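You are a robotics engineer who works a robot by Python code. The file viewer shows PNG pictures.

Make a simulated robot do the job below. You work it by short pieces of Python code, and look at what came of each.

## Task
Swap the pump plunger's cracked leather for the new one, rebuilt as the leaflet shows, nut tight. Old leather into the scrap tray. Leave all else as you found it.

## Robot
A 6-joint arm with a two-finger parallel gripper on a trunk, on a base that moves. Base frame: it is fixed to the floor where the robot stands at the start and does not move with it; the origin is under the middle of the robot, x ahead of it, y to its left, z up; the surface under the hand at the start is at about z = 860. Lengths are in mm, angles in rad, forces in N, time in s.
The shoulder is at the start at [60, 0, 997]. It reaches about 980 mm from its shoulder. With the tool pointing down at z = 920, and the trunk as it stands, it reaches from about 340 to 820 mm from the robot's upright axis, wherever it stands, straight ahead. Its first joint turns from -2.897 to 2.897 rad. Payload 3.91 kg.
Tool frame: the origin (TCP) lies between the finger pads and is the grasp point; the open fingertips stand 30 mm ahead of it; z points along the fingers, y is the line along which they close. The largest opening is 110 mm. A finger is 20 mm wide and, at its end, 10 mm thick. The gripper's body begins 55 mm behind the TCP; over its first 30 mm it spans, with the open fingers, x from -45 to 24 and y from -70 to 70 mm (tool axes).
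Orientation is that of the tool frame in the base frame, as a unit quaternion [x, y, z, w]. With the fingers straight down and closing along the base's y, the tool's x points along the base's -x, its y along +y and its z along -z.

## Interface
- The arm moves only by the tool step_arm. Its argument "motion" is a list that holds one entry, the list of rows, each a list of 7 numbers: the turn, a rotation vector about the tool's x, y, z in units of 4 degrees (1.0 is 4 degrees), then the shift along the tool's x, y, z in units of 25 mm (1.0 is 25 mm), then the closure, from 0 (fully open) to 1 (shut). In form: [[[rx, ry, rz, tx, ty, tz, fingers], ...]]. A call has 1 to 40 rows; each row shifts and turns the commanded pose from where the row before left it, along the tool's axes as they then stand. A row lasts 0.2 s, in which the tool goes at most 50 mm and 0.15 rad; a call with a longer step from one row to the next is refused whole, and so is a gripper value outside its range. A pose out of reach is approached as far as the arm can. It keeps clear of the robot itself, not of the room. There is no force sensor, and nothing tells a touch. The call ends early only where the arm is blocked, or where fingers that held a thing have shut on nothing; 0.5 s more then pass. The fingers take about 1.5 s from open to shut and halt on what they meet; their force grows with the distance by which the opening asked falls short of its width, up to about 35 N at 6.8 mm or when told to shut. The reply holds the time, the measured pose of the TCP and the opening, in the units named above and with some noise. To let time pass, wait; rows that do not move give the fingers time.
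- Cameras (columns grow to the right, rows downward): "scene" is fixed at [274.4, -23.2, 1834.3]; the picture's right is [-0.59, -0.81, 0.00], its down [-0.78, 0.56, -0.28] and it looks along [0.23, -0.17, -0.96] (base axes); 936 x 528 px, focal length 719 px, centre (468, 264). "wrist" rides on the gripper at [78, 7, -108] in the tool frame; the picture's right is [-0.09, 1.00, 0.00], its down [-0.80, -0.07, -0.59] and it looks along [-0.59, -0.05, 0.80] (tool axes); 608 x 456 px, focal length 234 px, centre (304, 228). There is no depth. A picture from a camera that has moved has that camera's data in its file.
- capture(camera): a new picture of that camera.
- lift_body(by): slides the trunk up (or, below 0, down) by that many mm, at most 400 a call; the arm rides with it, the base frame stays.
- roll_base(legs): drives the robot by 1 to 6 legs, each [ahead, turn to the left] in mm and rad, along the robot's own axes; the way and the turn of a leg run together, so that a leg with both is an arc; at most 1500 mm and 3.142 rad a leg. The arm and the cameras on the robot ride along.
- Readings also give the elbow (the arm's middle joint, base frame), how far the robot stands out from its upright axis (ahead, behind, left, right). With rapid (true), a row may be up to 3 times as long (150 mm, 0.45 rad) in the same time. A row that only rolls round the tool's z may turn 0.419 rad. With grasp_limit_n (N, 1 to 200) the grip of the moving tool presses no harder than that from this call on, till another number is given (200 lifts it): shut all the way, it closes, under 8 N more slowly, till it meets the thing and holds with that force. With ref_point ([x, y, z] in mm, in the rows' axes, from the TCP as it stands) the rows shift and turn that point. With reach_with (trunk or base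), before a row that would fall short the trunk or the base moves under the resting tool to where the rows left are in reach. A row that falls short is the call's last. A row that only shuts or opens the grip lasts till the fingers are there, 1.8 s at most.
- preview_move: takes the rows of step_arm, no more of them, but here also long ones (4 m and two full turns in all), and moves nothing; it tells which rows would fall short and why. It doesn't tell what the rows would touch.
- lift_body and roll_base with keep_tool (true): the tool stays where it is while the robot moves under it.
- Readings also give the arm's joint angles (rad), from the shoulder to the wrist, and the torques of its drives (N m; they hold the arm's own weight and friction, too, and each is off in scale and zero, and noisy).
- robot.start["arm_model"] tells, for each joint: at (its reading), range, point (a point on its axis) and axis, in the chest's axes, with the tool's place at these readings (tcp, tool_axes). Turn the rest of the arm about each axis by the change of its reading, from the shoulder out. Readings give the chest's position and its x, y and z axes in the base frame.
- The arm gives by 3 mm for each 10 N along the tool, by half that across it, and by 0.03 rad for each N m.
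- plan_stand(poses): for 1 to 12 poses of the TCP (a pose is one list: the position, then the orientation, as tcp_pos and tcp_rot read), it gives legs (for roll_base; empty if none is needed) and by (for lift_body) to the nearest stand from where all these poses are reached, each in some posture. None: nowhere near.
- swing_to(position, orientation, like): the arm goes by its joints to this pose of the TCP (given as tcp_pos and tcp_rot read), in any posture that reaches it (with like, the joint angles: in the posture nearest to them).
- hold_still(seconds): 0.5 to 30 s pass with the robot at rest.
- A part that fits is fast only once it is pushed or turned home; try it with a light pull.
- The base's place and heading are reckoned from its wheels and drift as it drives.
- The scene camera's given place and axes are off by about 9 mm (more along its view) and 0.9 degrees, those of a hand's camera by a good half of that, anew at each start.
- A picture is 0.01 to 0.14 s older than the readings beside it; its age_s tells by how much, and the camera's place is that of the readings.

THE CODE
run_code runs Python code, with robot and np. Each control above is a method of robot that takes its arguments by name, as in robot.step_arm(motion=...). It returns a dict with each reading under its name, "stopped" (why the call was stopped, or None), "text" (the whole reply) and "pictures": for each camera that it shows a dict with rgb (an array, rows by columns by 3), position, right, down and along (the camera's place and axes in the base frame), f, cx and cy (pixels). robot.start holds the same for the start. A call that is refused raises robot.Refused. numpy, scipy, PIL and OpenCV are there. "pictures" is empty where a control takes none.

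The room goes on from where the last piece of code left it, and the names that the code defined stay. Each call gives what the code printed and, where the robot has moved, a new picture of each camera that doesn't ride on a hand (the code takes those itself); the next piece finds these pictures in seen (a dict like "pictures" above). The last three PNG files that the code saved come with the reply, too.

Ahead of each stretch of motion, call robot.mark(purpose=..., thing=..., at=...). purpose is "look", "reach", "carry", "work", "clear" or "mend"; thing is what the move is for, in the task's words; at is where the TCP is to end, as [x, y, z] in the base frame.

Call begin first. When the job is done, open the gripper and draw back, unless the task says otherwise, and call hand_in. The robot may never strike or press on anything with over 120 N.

Request:
begin()

```text
The code runs in /workdir/runs/start0.
t: 0.0
tcp_pos: [258.1, -347.0, 1143.2]
tcp_rot: [0.0, 1.0, 0.0, 0.001]
grip_width: 109.9
joint angles: [1.052, -0.016, 0.0, 1.822, 0.0, 1.335, -1.052]
joint torques: [1.06, -11.44, 0.17, -8.2, -0.24, 0.07, 0.12]
elbow: [76.3, -25.0, 1394.9]
trunk travel left (down, up): [-422.0, 188.0]
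robot x, y, heading: [-0.3, 2.5, 0.002]
stands out: [311.0, 260.0, 263.0, 418.0]
chest position: [0.4, -0.1, 996.9]
chest axes: [[1.0, 0.0001, 0.0], [-0.0001, 1.0, 0.0], [0.0, 0.0, 1.0]]
at 0 s; pictures: scene
```

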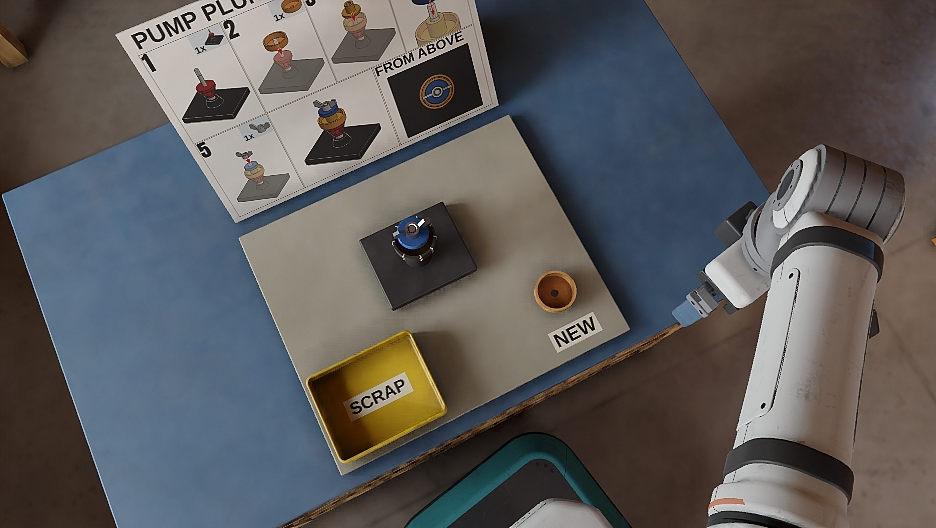

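```python
from PIL import Image
import cv2
print(robot.start.keys())
print(robot.start['text'])
print(robot.start['arm_model'])
s=robot.capture(camera='scene'); P=s['pictures']['scene']
print({k:v for k,v in P.items() if k!='rgb'})
im=Image.fromarray(P['rgb'])
im.crop((110,0,510,230)).resize((1600,920),Image.LANCZOS).save('a.png')
im.crop((350,180,620,360)).resize((1620,1080),Image.LANCZOS).save('b.png')
w=robot.capture(camera='wrist'); W=w['pictures']['wrist']
print({k:v for k,v in W.items() if k!='rgb'})
Image.fromarray(W['rgb']).resize((1216,912),Image.LANCZOS).save('c.png')
```

```text
dict_keys(['stopped', 'text', 't', 'tcp_pos', 'tcp_rot', 'grip_width', 'joint angles', 'joint torques', 'elbow', 'trunk travel left (down, up)', 'robot x, y, heading', 'stands out', 'chest position', 'chest axes', 'pictures', 'arm_model'])
t: 0.0
tcp_pos: [258.1, -347.0, 1143.2]
tcp_rot: [0.0, 1.0, 0.0, 0.001]
grip_width: 109.9
joint angles: [1.052, -0.016, 0.0, 1.822, 0.0, 1.335, -1.052]
joint torques: [1.06, -11.44, 0.17, -8.2, -0.24, 0.07, 0.12]
elbow: [76.3, -25.0, 1394.9]
trunk travel left (down, up): [-422.0, 188.0]
robot x, y, heading: [-0.3, 2.5, 0.002]
stands out: [311.0, 260.0, 263.0, 418.0]
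chest position: [0.4, -0.1, 996.9]
chest axes: [[1.0, 0.0001, 0.0], [-0.0001, 1.0, 0.0], [0.0, 0.0, 1.0]]
{'at': [1.05278, -0.01588, 0.0, 1.82177, 0.0, 1.3357, -1.05278], 'range': [[-2.86234, 2.86234], [-1.46608, 2.05949], [0.0, 0.0], [0.03491, 2.56563], [-2.86234, 2.86234], [-2.00713, 2.00713], [-3.00197, 3.00197]], 'point': [[60.0, 0.0, -159.8], [60.0, 0.0, 0.2], [59.0, 1.7, 120.1], [75.6, -27.3, 400.7], [136.9, -135.0, 409.9], [258.1, -347.6, 351.3], [258.1, -347.6, 281.3]], 'axis': [[0.0, 0.0, -1.0], [0.8688, 0.4951, 0.0], [0.0, 0.0, 0.0], [0.8688, 0.4951, 0.0], [0.4815, -0.8449, -0.2329], [0.8688, 0.4952, -0.0001], [0.0, -0.0001, -1.0]], 'slides': [False, False, False, False, False, False, False], 'tcp': [258.1, -347.6, 146.3], 'tool_axes': [[-1.0, -0.0001, 0.0], [-0.0001, 1.0, -0.0001], [0.0, -0.0001, -1.0]]}
{'position': array([ 274.4,  -23.2, 1834.3]), 'right': array([-0.5869, -0.8096,  0.    ]), 'down': array([-0.7761,  0.5627, -0.2846]), 'along': array([ 0.2304, -0.1671, -0.9586]), 'f': 719.4, 'cx': 468.0, 'cy': 264.0, 'age_s': 0.088}
{'position': array([ 179.5, -341.3, 1251. ]), 'right': array([8.780e-02, 9.961e-01, 9.000e-04]), 'down': array([ 0.8005, -0.0711,  0.5951]), 'along': array([ 0.5929, -0.0515, -0.8036]), 'f': 233.8, 'cx': 304.0, 'cy': 228.0, 'age_s': 0.029}
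at 0 s; pictures: a.png, b.png, c.png
```

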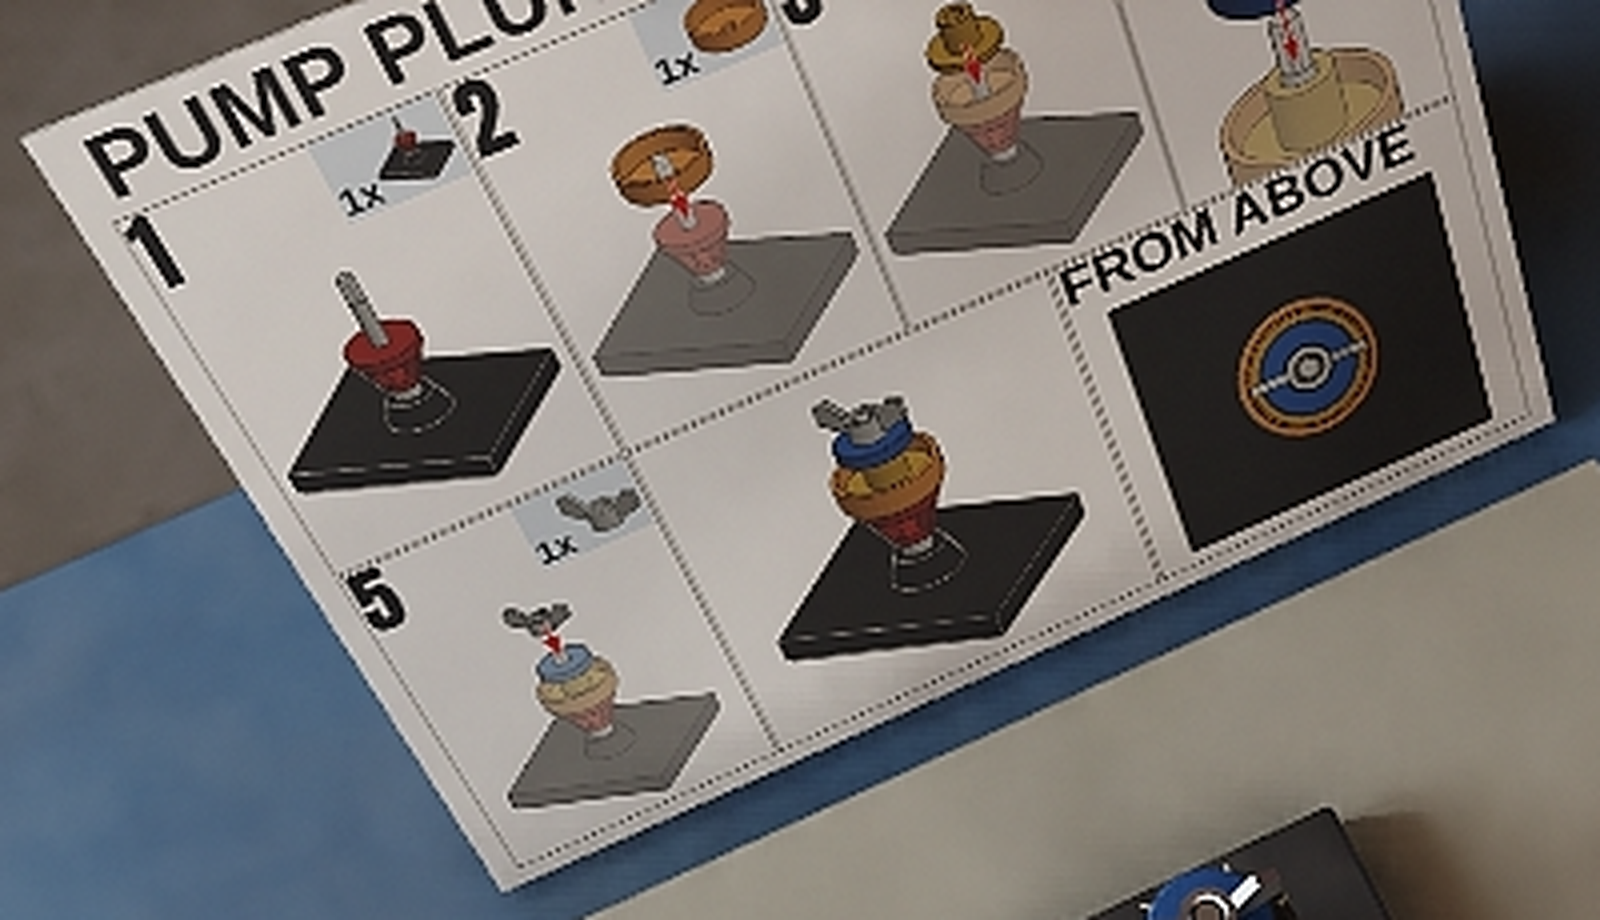

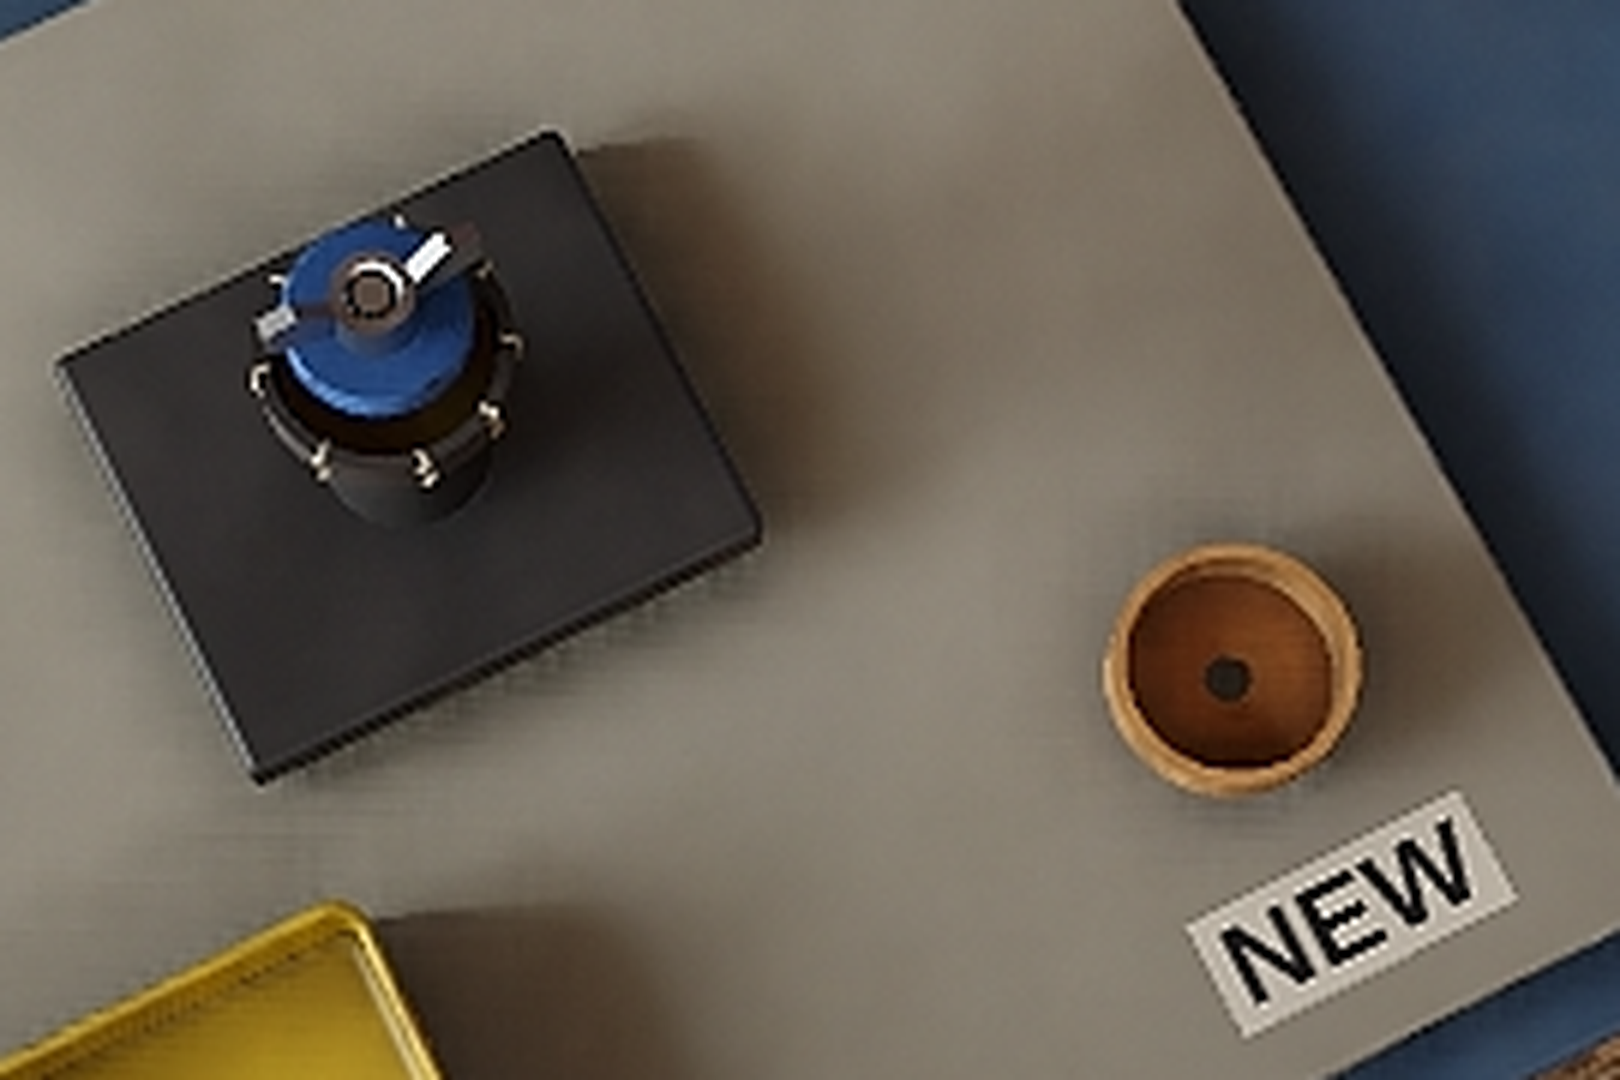

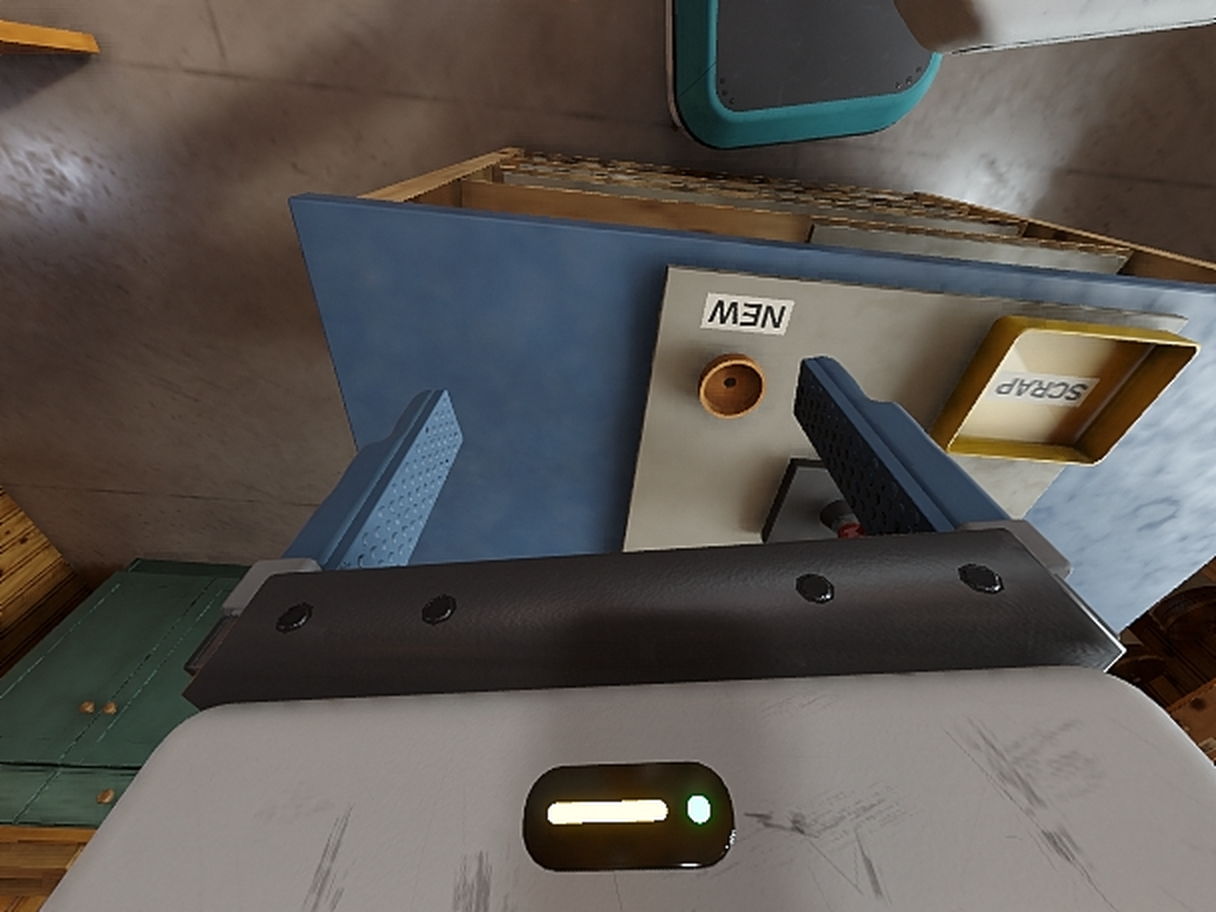

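```python
from scipy.spatial.transform import Rotation as Rot
np.set_printoptions(precision=2,suppress=True)
def ray(P,u,v):
    d=np.array(P['along'])+np.array(P['right'])*(u-P['cx'])/P['f']+np.array(P['down'])*(v-P['cy'])/P['f']
    return np.array(P['position'],float),d/np.linalg.norm(d)
def atz(P,u,v,z):
    o,d=ray(P,u,v); return o+d*(z-o[2])/d[2]
def proj(P,X):
    X=np.asarray(X,float)-P['position']; z=X@P['along']
    return np.stack([P['cx']+P['f']*(X@P['right'])/z,P['cy']+P['f']*(X@P['down'])/z],-1)
def tri(obs):
    A=np.zeros((3,3));b=np.zeros(3);rs=[]
    for P,u,v in obs:
        o,d=ray(P,u,v);M=np.eye(3)-np.outer(d,d);A+=M;b+=M@o;rs.append((o,M))
    X=np.linalg.solve(A,b);return X,[round(float(np.linalg.norm(M@(X-o))),2) for o,M in rs]
def cap(c,n=4):
    ps=[robot.capture(camera=c)['pictures'][c] for _ in range(n)]
    P=dict(ps[-1]);P['rgb']=np.mean([p['rgb'] for p in ps],0).astype(np.uint8)
    for k in ['position','right','down','along']: P[k]=np.mean([p[k] for p in ps],0)
    return P
def crop(P,box,sc,name,gamma=1.0):
    a=P['rgb'] if isinstance(P,dict) else P
    a=(255*(a/255.)**gamma).astype(np.uint8)
    Image.fromarray(a).crop(box).resize((int((box[2]-box[0])*sc),int((box[3]-box[1])*sc)),Image.BICUBIC).save(name)
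S0=cap('scene',8);W0=cap('wrist',8)
print('cup hole',tri([(S0,554.7,293),(W0,365,191)]))
print('cup rim',tri([(S0,555.5,291.6),(W0,365.5,192.5)]))
print('board corner',tri([(S0,630,329),(W0,334,133)]))
print('base corner',tri([(S0,476.7,267),(W0,395.5,230)]))
print('base corner',tri([(S0,442,202),(W0,382,270)]))
print('NEW corner',tri([(S0,603,329),(W0,353.5,146.5)]))
print('NEW corner',tri([(S0,547.5,334.5),(W0,392.5,167)]))
for n,(u,v) in dict(b1=(630,329),b2=(510,115),b3=(239,237),b4=(341,474),p1=(442,202),p2=(476.7,267),p3=(393,309),p4=(359.5,240),l1=(236,222),l2=(499,105),t1=(408,331),t2=(447,412),t3=(338,463),t4=(306,379)).items(): print(n,atz(S0,u,v,870))
for z in (950,980,1000,1020): print(atz(S0,411.8,229,z))
crop(S0,(380,205,450,275),14,'a.png',0.6)
crop(S0,(390,0,490,130),8,'b.png',0.8)
crop(S0,(290,80,390,180),10,'c.png',0.8)
```

```text
cup hole (array([ 393.21, -255.24,  875.63]), [10.39, 10.39])
cup rim (array([ 393.23, -255.71,  881.52]), [10.57, 10.57])
board corner (array([ 291.69, -308.82,  870.78]), [12.0, 12.0])
base corner (array([ 485.34, -189.44,  878.51]), [10.72, 10.72])
base corner (array([ 592.29, -205.45,  883.59]), [9.11, 9.11])
NEW corner (array([ 313.57, -278.22,  874.65]), [11.45, 11.45])
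NEW corner (array([ 351.78, -212.39,  878.28]), [10.92, 10.92])
b1 [ 301.94 -315.7   870.  ]
b2 [ 656.92 -377.89  870.  ]
b3 [728.46  47.49 870.  ]
b4 [373.88 106.48 870.  ]
p1 [ 603.2  -215.57  870.  ]
p2 [ 495.5  -198.57  870.  ]
p3 [514.43 -70.11 870.  ]
p4 [624.73 -87.99 870.  ]
l1 [750.4   39.39 870.  ]
l2 [ 679.89 -374.55  870.  ]
t1 [477.1  -69.37 870.  ]
t2 [357.7  -49.46 870.  ]
t3 [387.6  102.16 870.  ]
t4 [503.45  77.79 870.  ]
[ 568.31 -146.03  950.  ]
[ 558.34 -141.87  980.  ]
[ 551.7  -139.09 1000.  ]
[ 545.05 -136.31 1020.  ]
at 0 s; pictures: a.png, b.png, c.png
```

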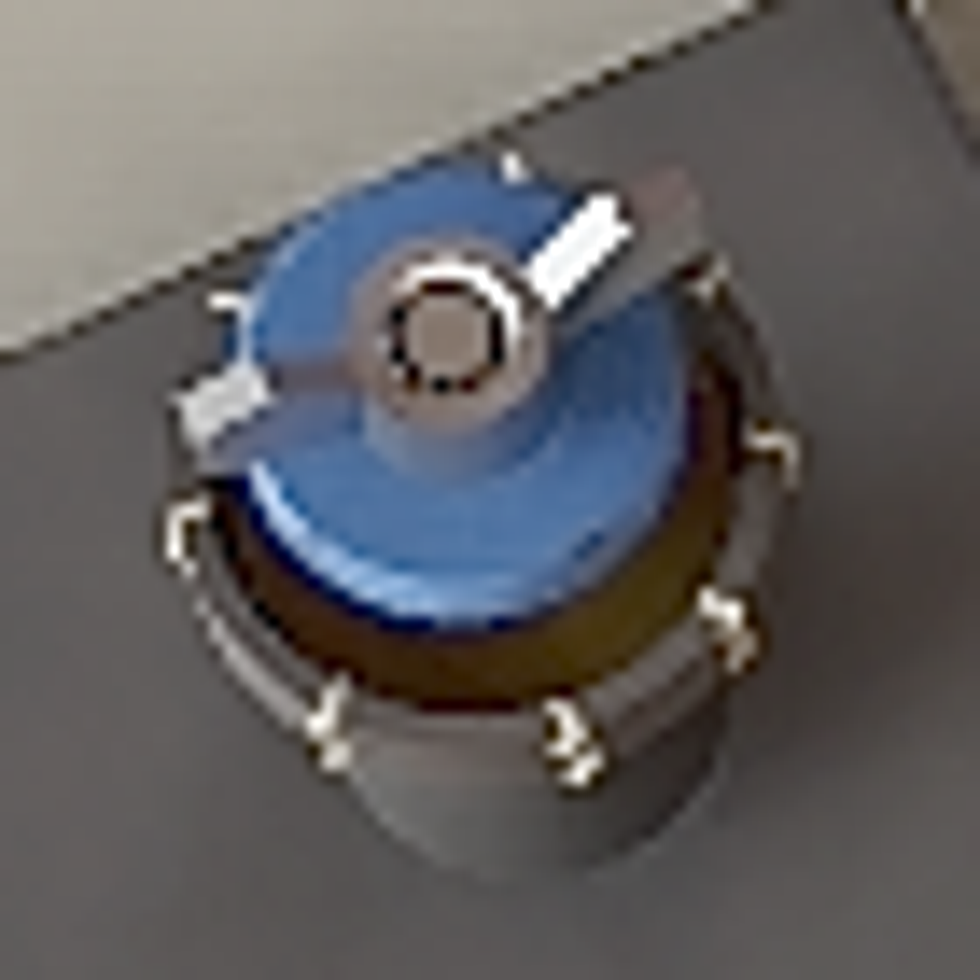

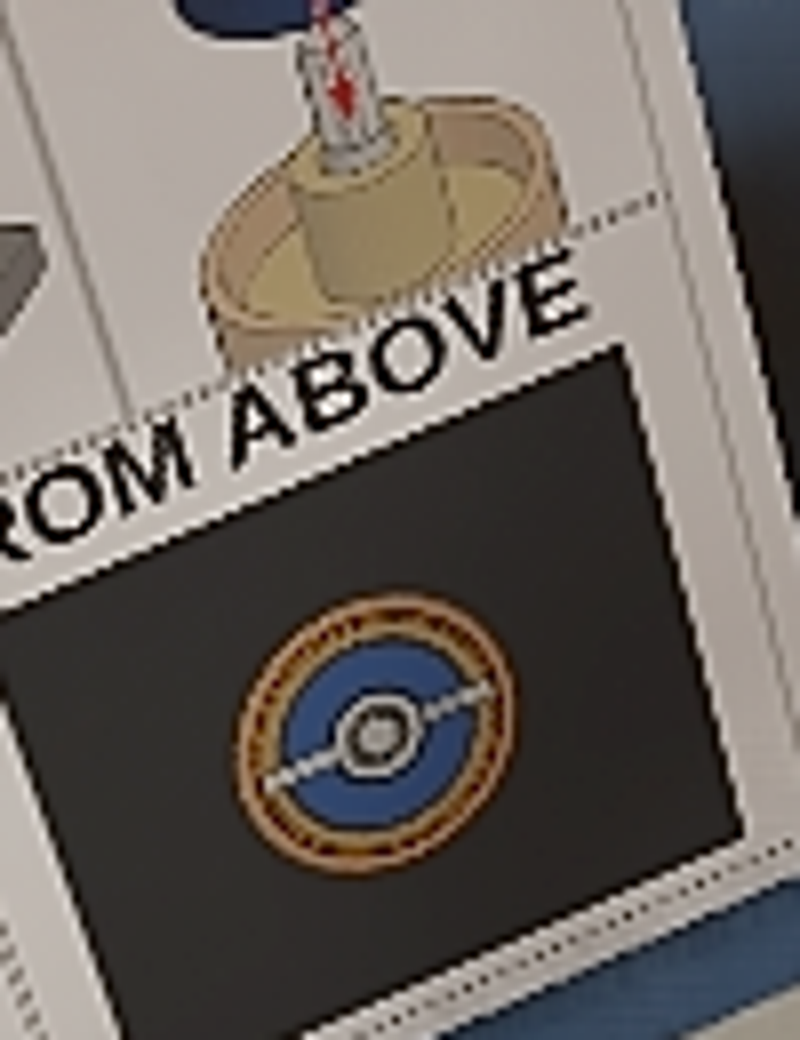

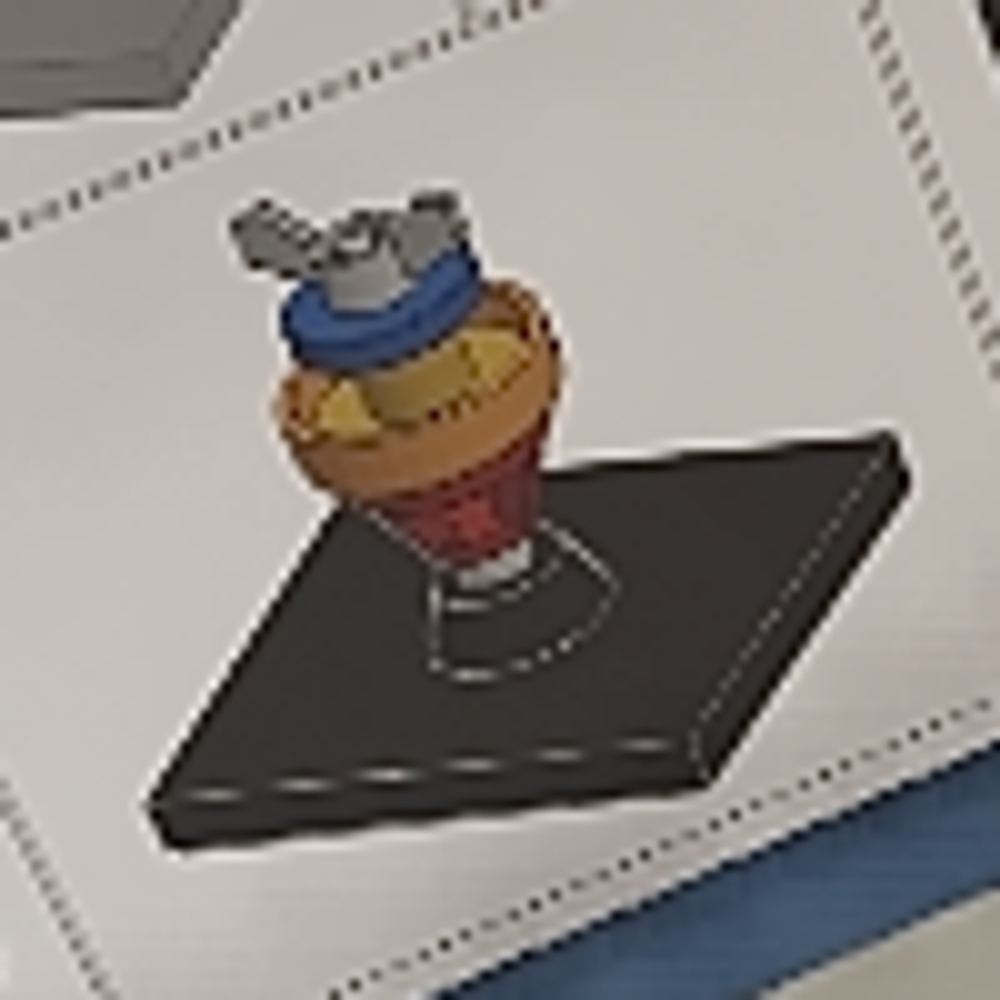

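```python
l1=atz(S0,236,222,860);l2=atz(S0,499,105,860);e=(l2-l1)/np.linalg.norm(l2-l1)
o,d=ray(S0,115,35);t=((l1-o)@e)/(d@e);TL=o+t*d;print(l1,l2,TL,np.linalg.norm(TL-l1))
R0=Rot.from_quat([0,1,0,0])
def ori(yaw=0,tilt=0):  # degrees; tilt>0: fingers lean ahead
    return Rot.from_euler('z',yaw,degrees=True)*Rot.from_euler('y',-tilt,degrees=True)*R0
cmd=dict(p=np.array(robot.start['tcp_pos'],float),R=Rot.from_quat(robot.start['tcp_rot']),g=0.0)
def G(w): return float(np.clip(1-w/110.,0,1))
def rows_from(poses,start=None):
    p,R=(cmd['p'],cmd['R']) if start is None else start
    rows=[]
    for q,Q,g in poses:
        r=(R.inv()*Q).as_rotvec(); t=R.inv().apply(np.array(q,float)-p)
        rows.append([*map(float,np.degrees(r)/4),*map(float,t/25),float(g)]); p,R=np.array(q,float),Q
    return rows
def ease(n,a=0.3):
    t=(np.arange(n)+.5)/n; v=np.minimum(1,np.minimum(t,1-t)/a+0.1); return np.cumsum(v)/v.sum()
def seg(p1,R1=None,g1=None,v=35,w=0.12,start=None):
    p0,Ra,g0=(cmd['p'],cmd['R'],cmd['g']) if start is None else start
    p0=np.array(p0,float);p1=np.array(p1,float);R1=Ra if R1 is None else R1;g1=g0 if g1 is None else g1
    rv=(Ra.inv()*R1).as_rotvec();L=np.linalg.norm(p1-p0);A=np.linalg.norm(rv)
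    n=1
    while True:
        s=ease(n);m=np.max(np.diff(np.r_[0,s]))
        if m*L<=v and m*A<=w:break
        n+=1
    return [(p0+(p1-p0)*k,Ra*Rot.from_rotvec(rv*k),g1) for k in s]
LOG=[]
def show(r):
    R=Rot.from_quat(r['tcp_rot']);E=(R*R0.inv()).as_euler('ZYX',degrees=True)
    print('t',r['t'],'pos',r['tcp_pos'],'err',np.array(r['tcp_pos'])-cmd['p'],'ypr',E,'rerr',np.degrees((R*cmd['R'].inv()).as_rotvec()),'w',r['grip_width'],'stop',r['stopped'])
    print('   q',r['joint angles'],'tau',r['joint torques'])
def run(poses,quiet=False,**kw):
    for i in range(0,len(poses),40):
        ps=poses[i:i+40]
        r=robot.step_arm(motion=[rows_from(ps)],**kw)
        cmd['p'],cmd['R'],cmd['g']=np.array(ps[-1][0],float),ps[-1][1],ps[-1][2]
        LOG.append(r)
        if r['stopped']: print('STOPPED',r['text']);break
    if not quiet: show(r)
    return r
def campose(p,R):
    Rs=Rot.from_quat(robot.start['tcp_rot']);T=R*Rs.inv()
    return dict(position=np.array(p)+T.apply(W0['position']-np.array(robot.start['tcp_pos'])),right=T.apply(W0['right']),down=T.apply(W0['down']),along=T.apply(W0['along']),f=W0['f'],cx=304,cy=228)
p4=l1+(l2-l1)*0.86+(TL-l1)*0.7; p3=l1+(l2-l1)*0.62+(TL-l1)*0.7
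print(p4)
for p,R in [((480,-250,1120),ori(0,45)),((520,-250,1110),ori(0,50)),((470,-220,1100),ori(0,48))]:
    C=campose(p,R);print(C['position'],proj(C,[p4,p3,TL+l2-l1,TL,[548,-130,990],[548,-130,880]]).round().tolist())
print(robot.preview_move(motion=[rows_from(seg((520,-250,1110),ori(0,50)))])['text'])
```

```text
[755.33  40.03 860.  ] [ 684.09 -378.19  860.  ] [ 886.82   17.64 1139.81] 309.9764846101521
[ 786.11 -335.32 1055.87]
[ 348.24 -244.3  1140.91] [[268.0, 221.0], [320.0, 219.0], [241.0, 267.0], [437.0, 255.0], [431.0, 89.0], [415.0, -11.0]]
[ 386.92 -244.3  1119.35] [[262.0, 209.0], [320.0, 206.0], [234.0, 259.0], [444.0, 244.0], [468.0, 46.0], [451.0, -97.0]]
[ 337.32 -214.3  1113.99] [[254.0, 225.0], [305.0, 222.0], [228.0, 269.0], [420.0, 255.0], [399.0, 111.0], [387.0, 4.0]]
every row is in reach
at 0 s; pictures: scene
```

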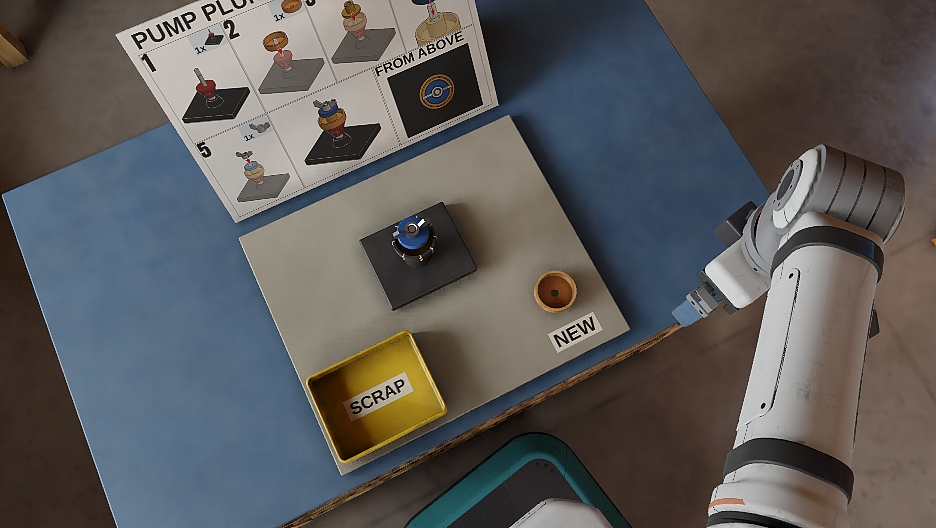

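```python
robot.mark(purpose='look',thing='leaflet',at=[510,-235,1095])
r=run(seg((510,-235,1095),ori(-4,43),G(90)))
W1=cap('wrist',8);r1=r
a=W1['rgb'][::-1,::-1]
crop(a,(0,150,608,456),2.5,'a.png')
crop(a,(250,170,390,290),9,'b.png')
```

```text
t 2.6 pos [511.1, -237.2, 1095.0] err [ 1.1 -2.2  0. ] ypr [ -4.06 -42.82  -0.01] rerr [ 0.01  0.18 -0.06] w 89.8 stop None
   q [0.63, 0.021, 0.0, 2.07, 0.798, 0.529, -1.157] tau [1.7, -12.76, 0.2, -8.07, 0.17, -0.23, 0.08]
at 3 s; pictures: scene, a.png, b.png
```

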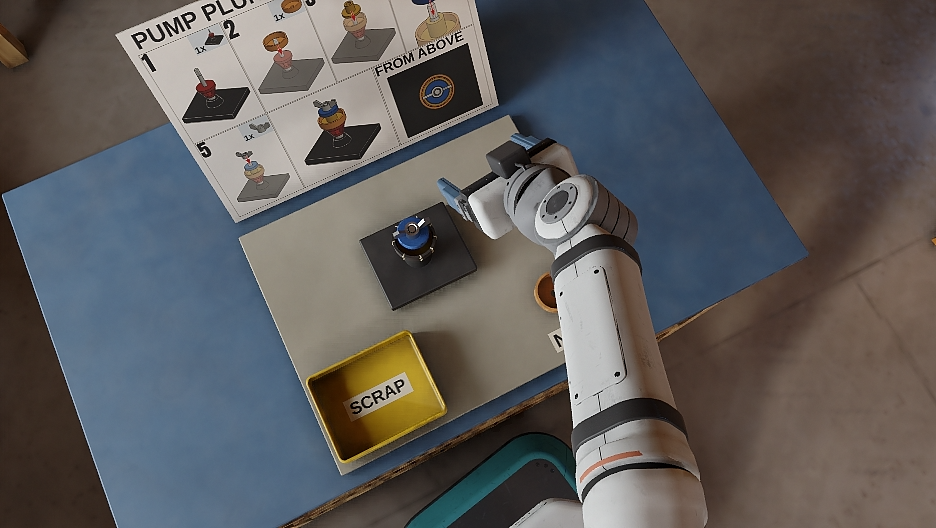

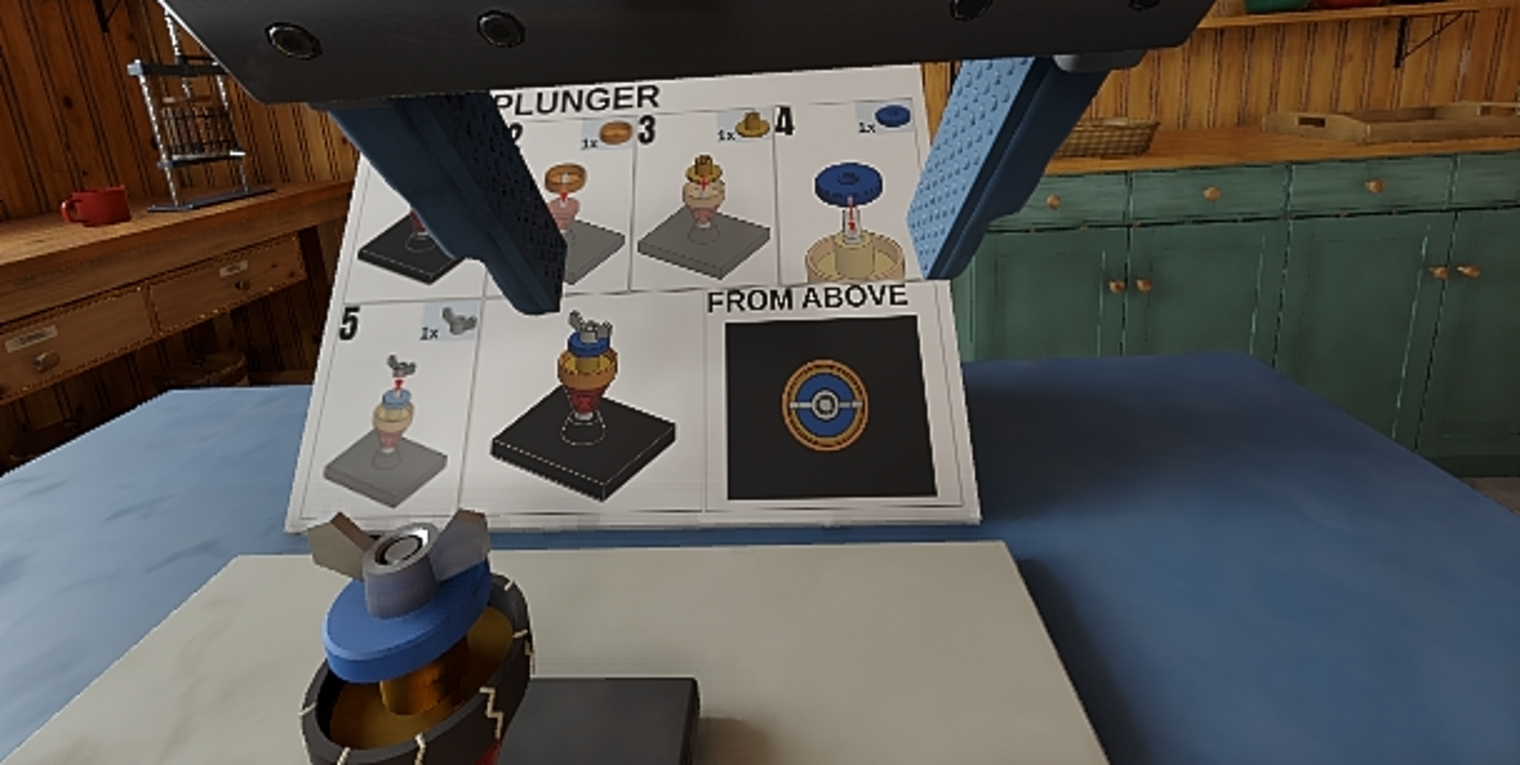

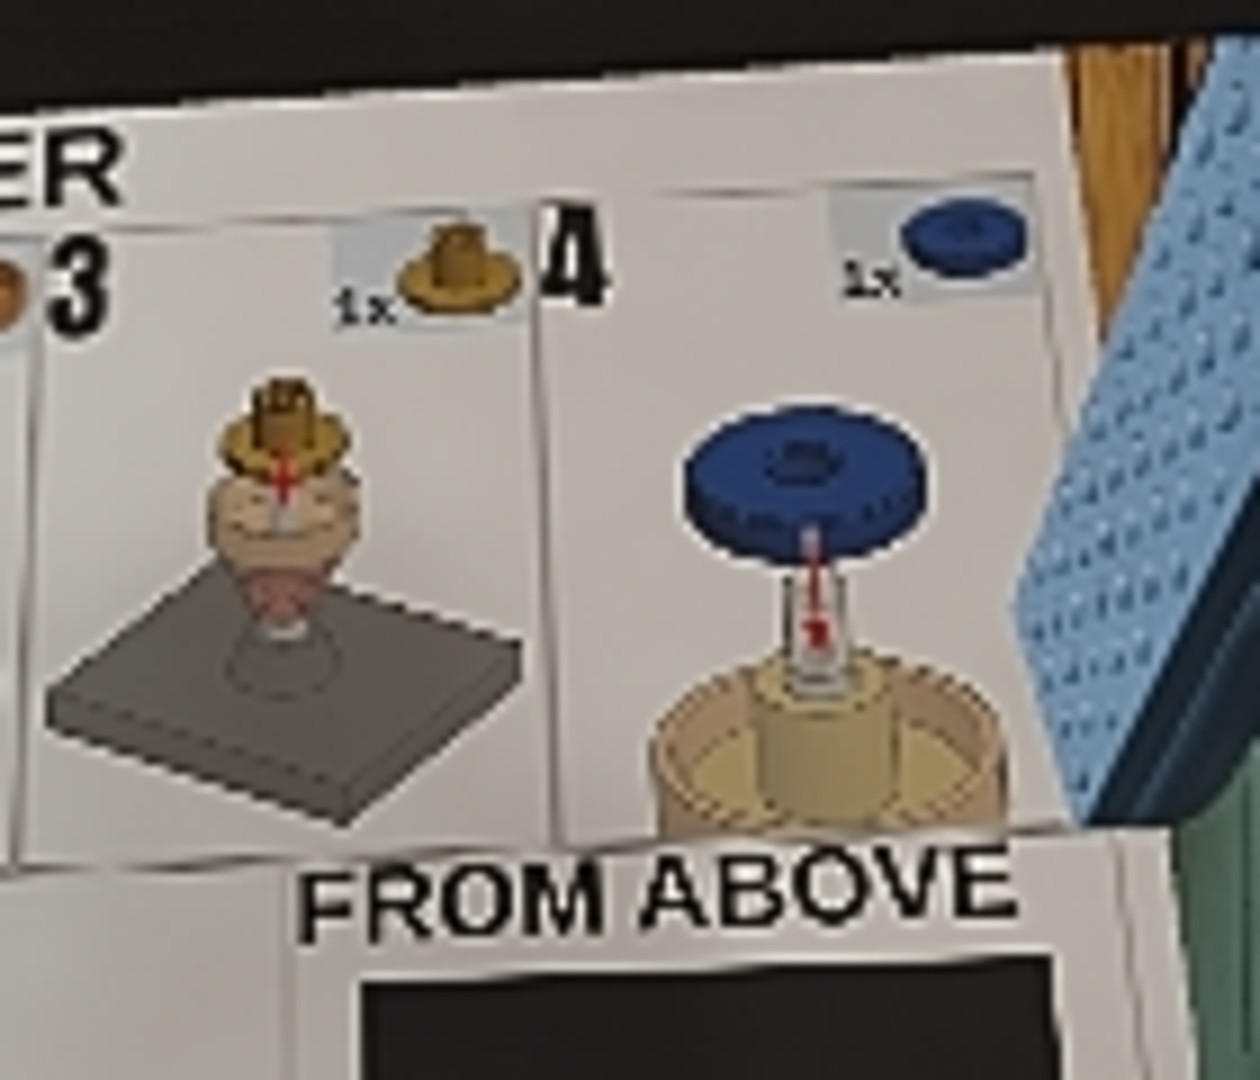

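```python
print(tri([(S0,411.8,229),(W1,447.6,86.8)]))
def fl(x,y,sc=2.5,ox=0,oy=150): return (608-(ox+x/sc),456-(oy+y/sc))
print('plate corner',tri([(W0,382,270),(W1,*fl(697,679))]))
print('wing R',tri([(S0,427,219.5),(W1,*fl(472,511))]))
print('wing L',tri([(S0,396,234),(W1,*fl(324,521))]))
def grid(P,box,sc,name,gamma=1.0,step=10,pts=None,curves=None):
    from PIL import ImageDraw
    a=(255*(P['rgb']/255.)**gamma).astype(np.uint8)
    im=Image.fromarray(a).crop(box).resize((int((box[2]-box[0])*sc),int((box[3]-box[1])*sc)),Image.BICUBIC)
    d=ImageDraw.Draw(im)
    if step:
      for x in range(-(-box[0]//step)*step,box[2],step):
        X=(x-box[0])*sc;d.line([X,0,X,8],fill='yellow');d.text((X+2,8),str(x),fill='yellow')
      for y in range(-(-box[1]//step)*step,box[3],step):
        Y=(y-box[1])*sc;d.line([0,Y,8,Y],fill='yellow');d.text((10,Y-4),str(y),fill='yellow')
    for c in (curves or []):
        for u,v in c:
            X,Y=(u-box[0])*sc,(v-box[1])*sc;d.ellipse([X-1,Y-1,X+1,Y+1],fill='lime')
    for u,v in (pts if pts is not None else []):
        X,Y=(u-box[0])*sc,(v-box[1])*sc;d.line([X-6,Y,X+6,Y],fill='red');d.line([X,Y-6,X,Y+6],fill='red')
    im.save(name)
grid(W1,(385,0,495,110),10,'a.png',0.7)
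```

```text
(array([ 547.25, -133.84,  995.8 ]), [7.83, 7.83])
plate corner (array([ 561.7 , -208.12,  904.38]), [0.75, 0.75])
wing R (array([ 544.83, -155.09, 1005.01]), [6.6, 6.6])
wing L (array([ 549.43, -113.5 , 1006.65]), [7.74, 7.74])
at 3 s; pictures: a.png
```

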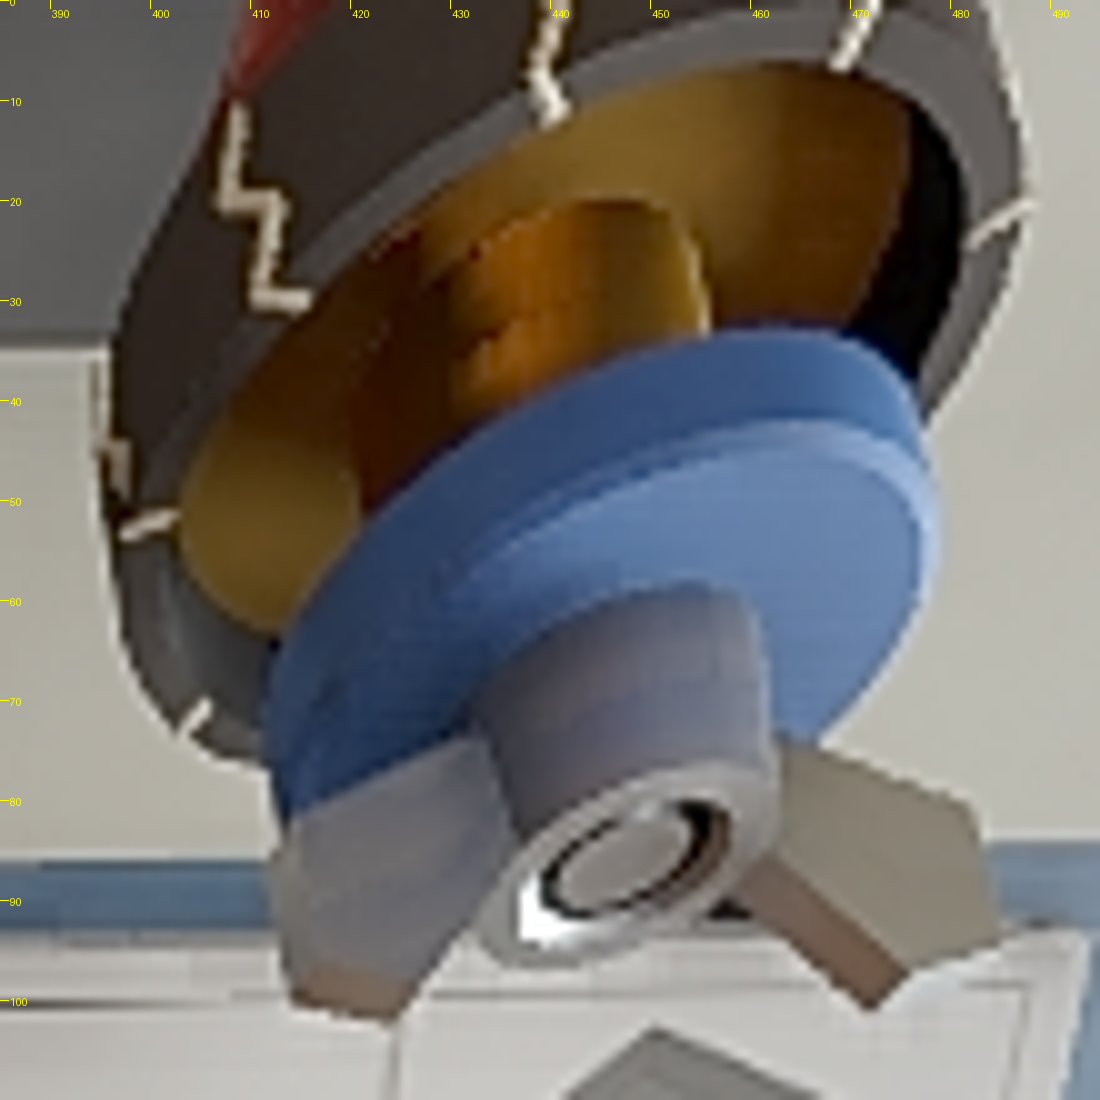

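```python
robot.mark(purpose='reach',thing='wing nut',at=[543,-130,1062])
r=run(seg((543,-130,1062),ori(-9,0),G(70)))
W2=cap('wrist',8);r2=r
grid(W2,(0,0,608,300),2.5,'a.png',0.8,step=50)
grid(W2,(220,120,400,290),7,'b.png',0.6)
```

```text
t 4.9 pos [543.9, -130.6, 1062.2] err [ 0.9 -0.6  0.2] ypr [-9.06  0.    0.  ] rerr [ 0.    0.   -0.06] w 69.8 stop None
   q [0.264, 0.271, 0.0, 1.689, -0.002, 1.183, -0.105] tau [0.57, -18.04, 0.15, -7.7, -0.13, -0.05, 0.12]
at 5 s; pictures: scene, a.png, b.png
```

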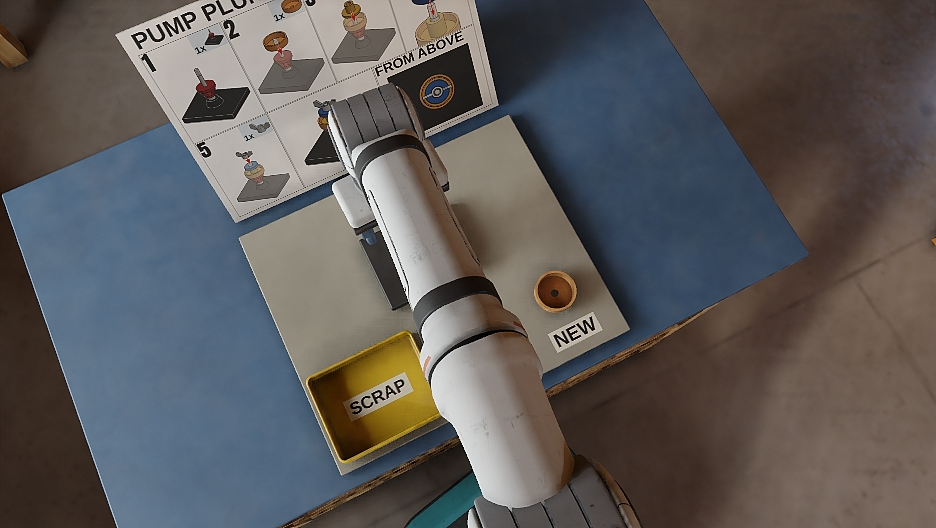

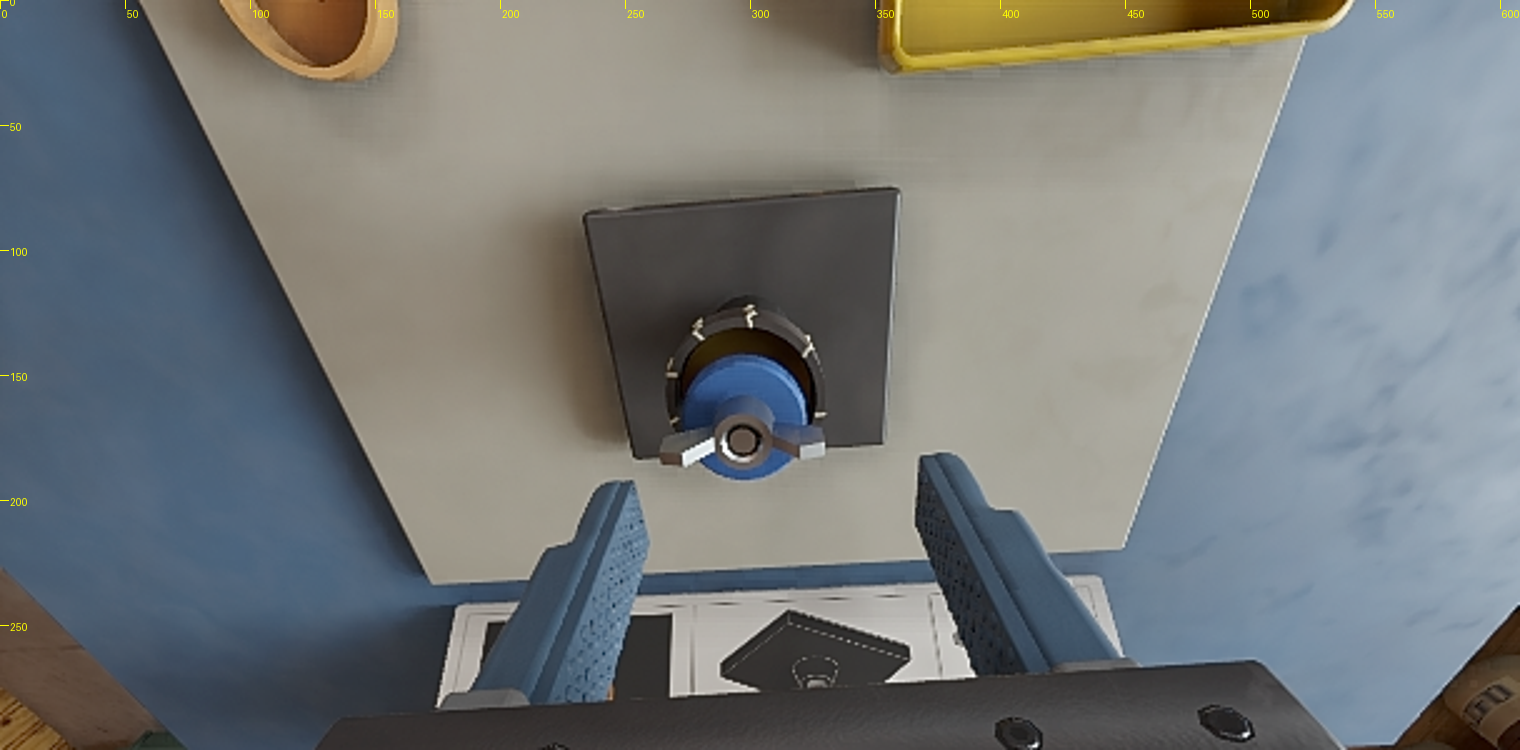

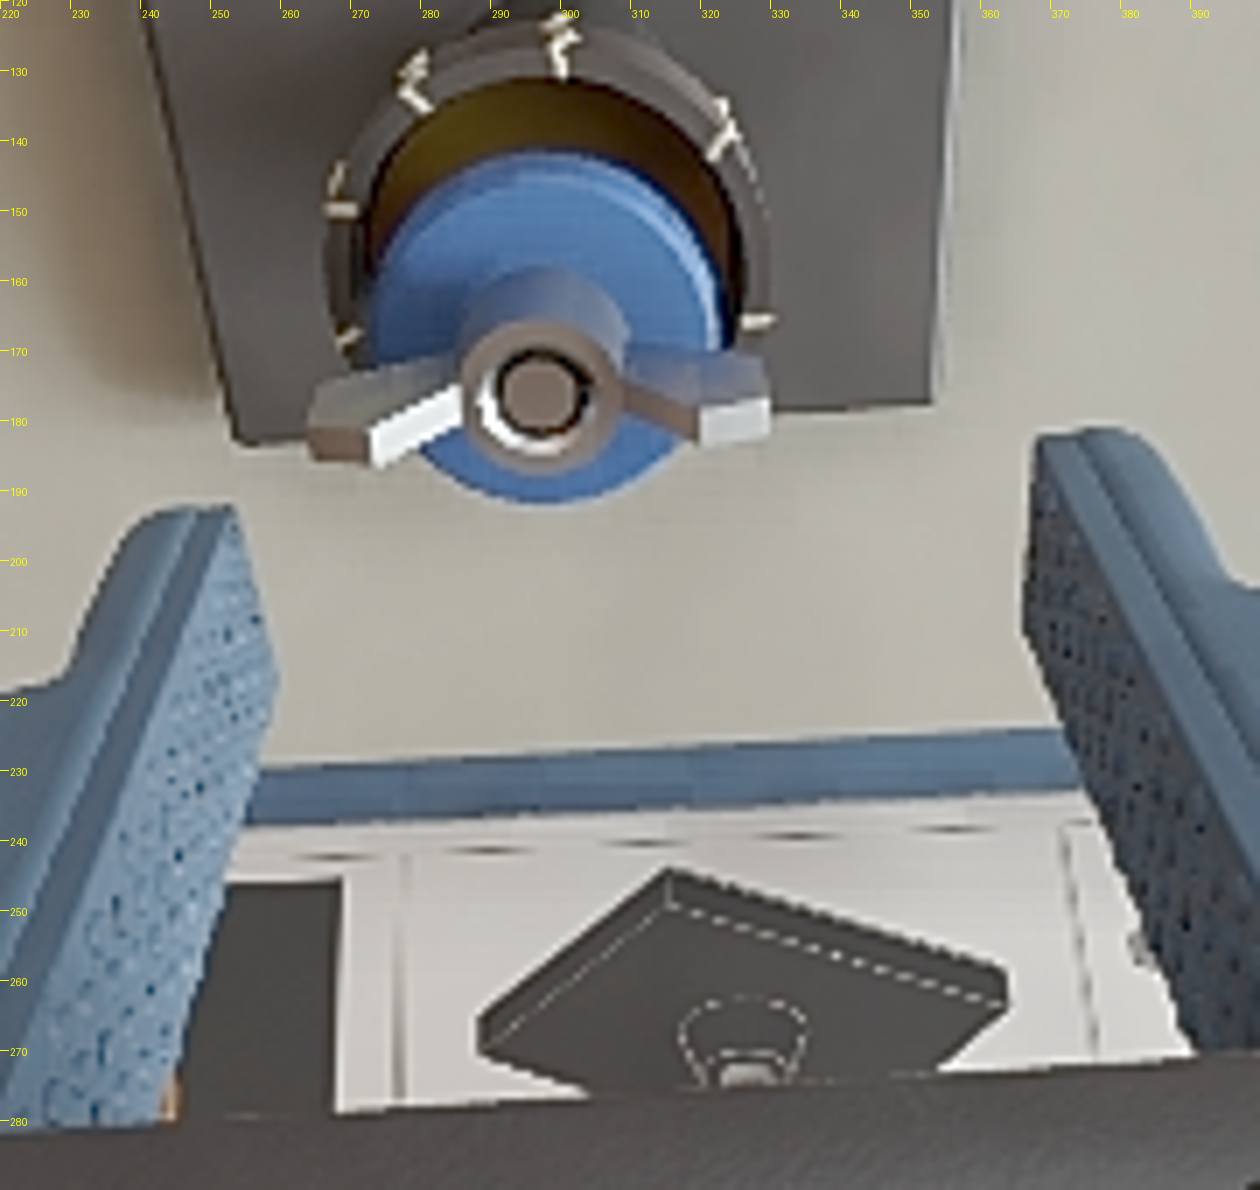

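```python
from PIL import ImageDraw
def montage(items,name,h=9,sc=14,cols=6,gamma=0.7):
    n=len(items);S=2*h*sc;M=Image.new('RGB',(cols*(S+4),-(-n//cols)*(S+4)))
    for i,(lab,P,u,v) in enumerate(items):
        a=(255*(P['rgb']/255.)**gamma).astype(np.uint8)
        im=Image.fromarray(a).transform((S,S),Image.EXTENT,(u-h,v-h,u+h,v+h),Image.BICUBIC)
        d=ImageDraw.Draw(im);c=S/2
        d.line([c-sc,c,c+sc,c],fill='red');d.line([c,c-sc,c,c+sc],fill='red');d.text((3,3),f'{lab} {u:.1f},{v:.1f}',fill='lime')
        M.paste(im,((i%cols)*(S+4),(i//cols)*(S+4)))
    M.save(name)
V=dict(S0=S0,W0=W0,W1=W1,W2=W2)
OBS={
'rod':dict(S0=(411.8,229),W1=(447.0,85.9),W2=(297.2,176.1)),
'wRti':dict(W1=(427.7,97.9),W2=(272.6,181.0)),
'wRto':dict(W1=(417,95.4),W2=(263.6,180.6)),
'wLti':dict(W1=(476,97.2),W2=(320.0,177.8)),
'wLto':dict(W1=(485.2,94),W2=(329.8,176.5)),
'wLfi':dict(W1=(472.2,101.2),W2=(320.0,183.6)),
'b1':dict(S0=(630,329),W0=(334,133)),
'b2':dict(S0=(510,115),W1=fl(1003,541),W2=(172,233.5)),
'b3':dict(S0=(239,237),W1=fl(237,556),W2=(449.5,219)),
'b4':dict(S0=(341,474),W0=(593.5,159)),
'p1':dict(S0=(442,202),W0=(382,270),W1=fl(697,679),W2=(253.5,183.6)),
'p2':dict(S0=(476.7,267),W0=(395.5,230),W2=(233,85)),
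'p3':dict(S0=(393,309),W2=(360,75)),
'p4':dict(S0=(359.5,240),W2=(354,177.7)),
'k1':dict(S0=(406.5,138),W1=fl(727,499),W2=(268.8,245.3)),
'k2':dict(S0=(483,104),W1=fl(938,495),W2=(194.5,249)),
'k3':dict(S0=(366,159.5),W1=fl(604,501),W2=(315.4,243.6)),
'n1':dict(S0=(603,329),W0=(353.5,146.5)),
'n2':dict(S0=(547.5,334.5),W0=(392.5,167)),
}
it=[(k+' '+c,V[c],*uv) for k,o in OBS.items() for c,uv in o.items() if k[0] not in 'rw']
montage(it[:18],'a.png');montage(it[18:],'b.png')
FING={'W0':[(222,195),(231.5,219),(401.5,179.5),(397.5,207)],'W1':[fl(925,279),fl(907,220),fl(559,312),fl(567,240)],'W2':[(253.3,192),(260,217.5),(367.7,182.3),(366,210)]}
montage([(c,V[c],*uv) for c,l in FING.items() for uv in l],'c.png',cols=4)
```

```text
at 5 s; pictures: a.png, b.png, c.png
```

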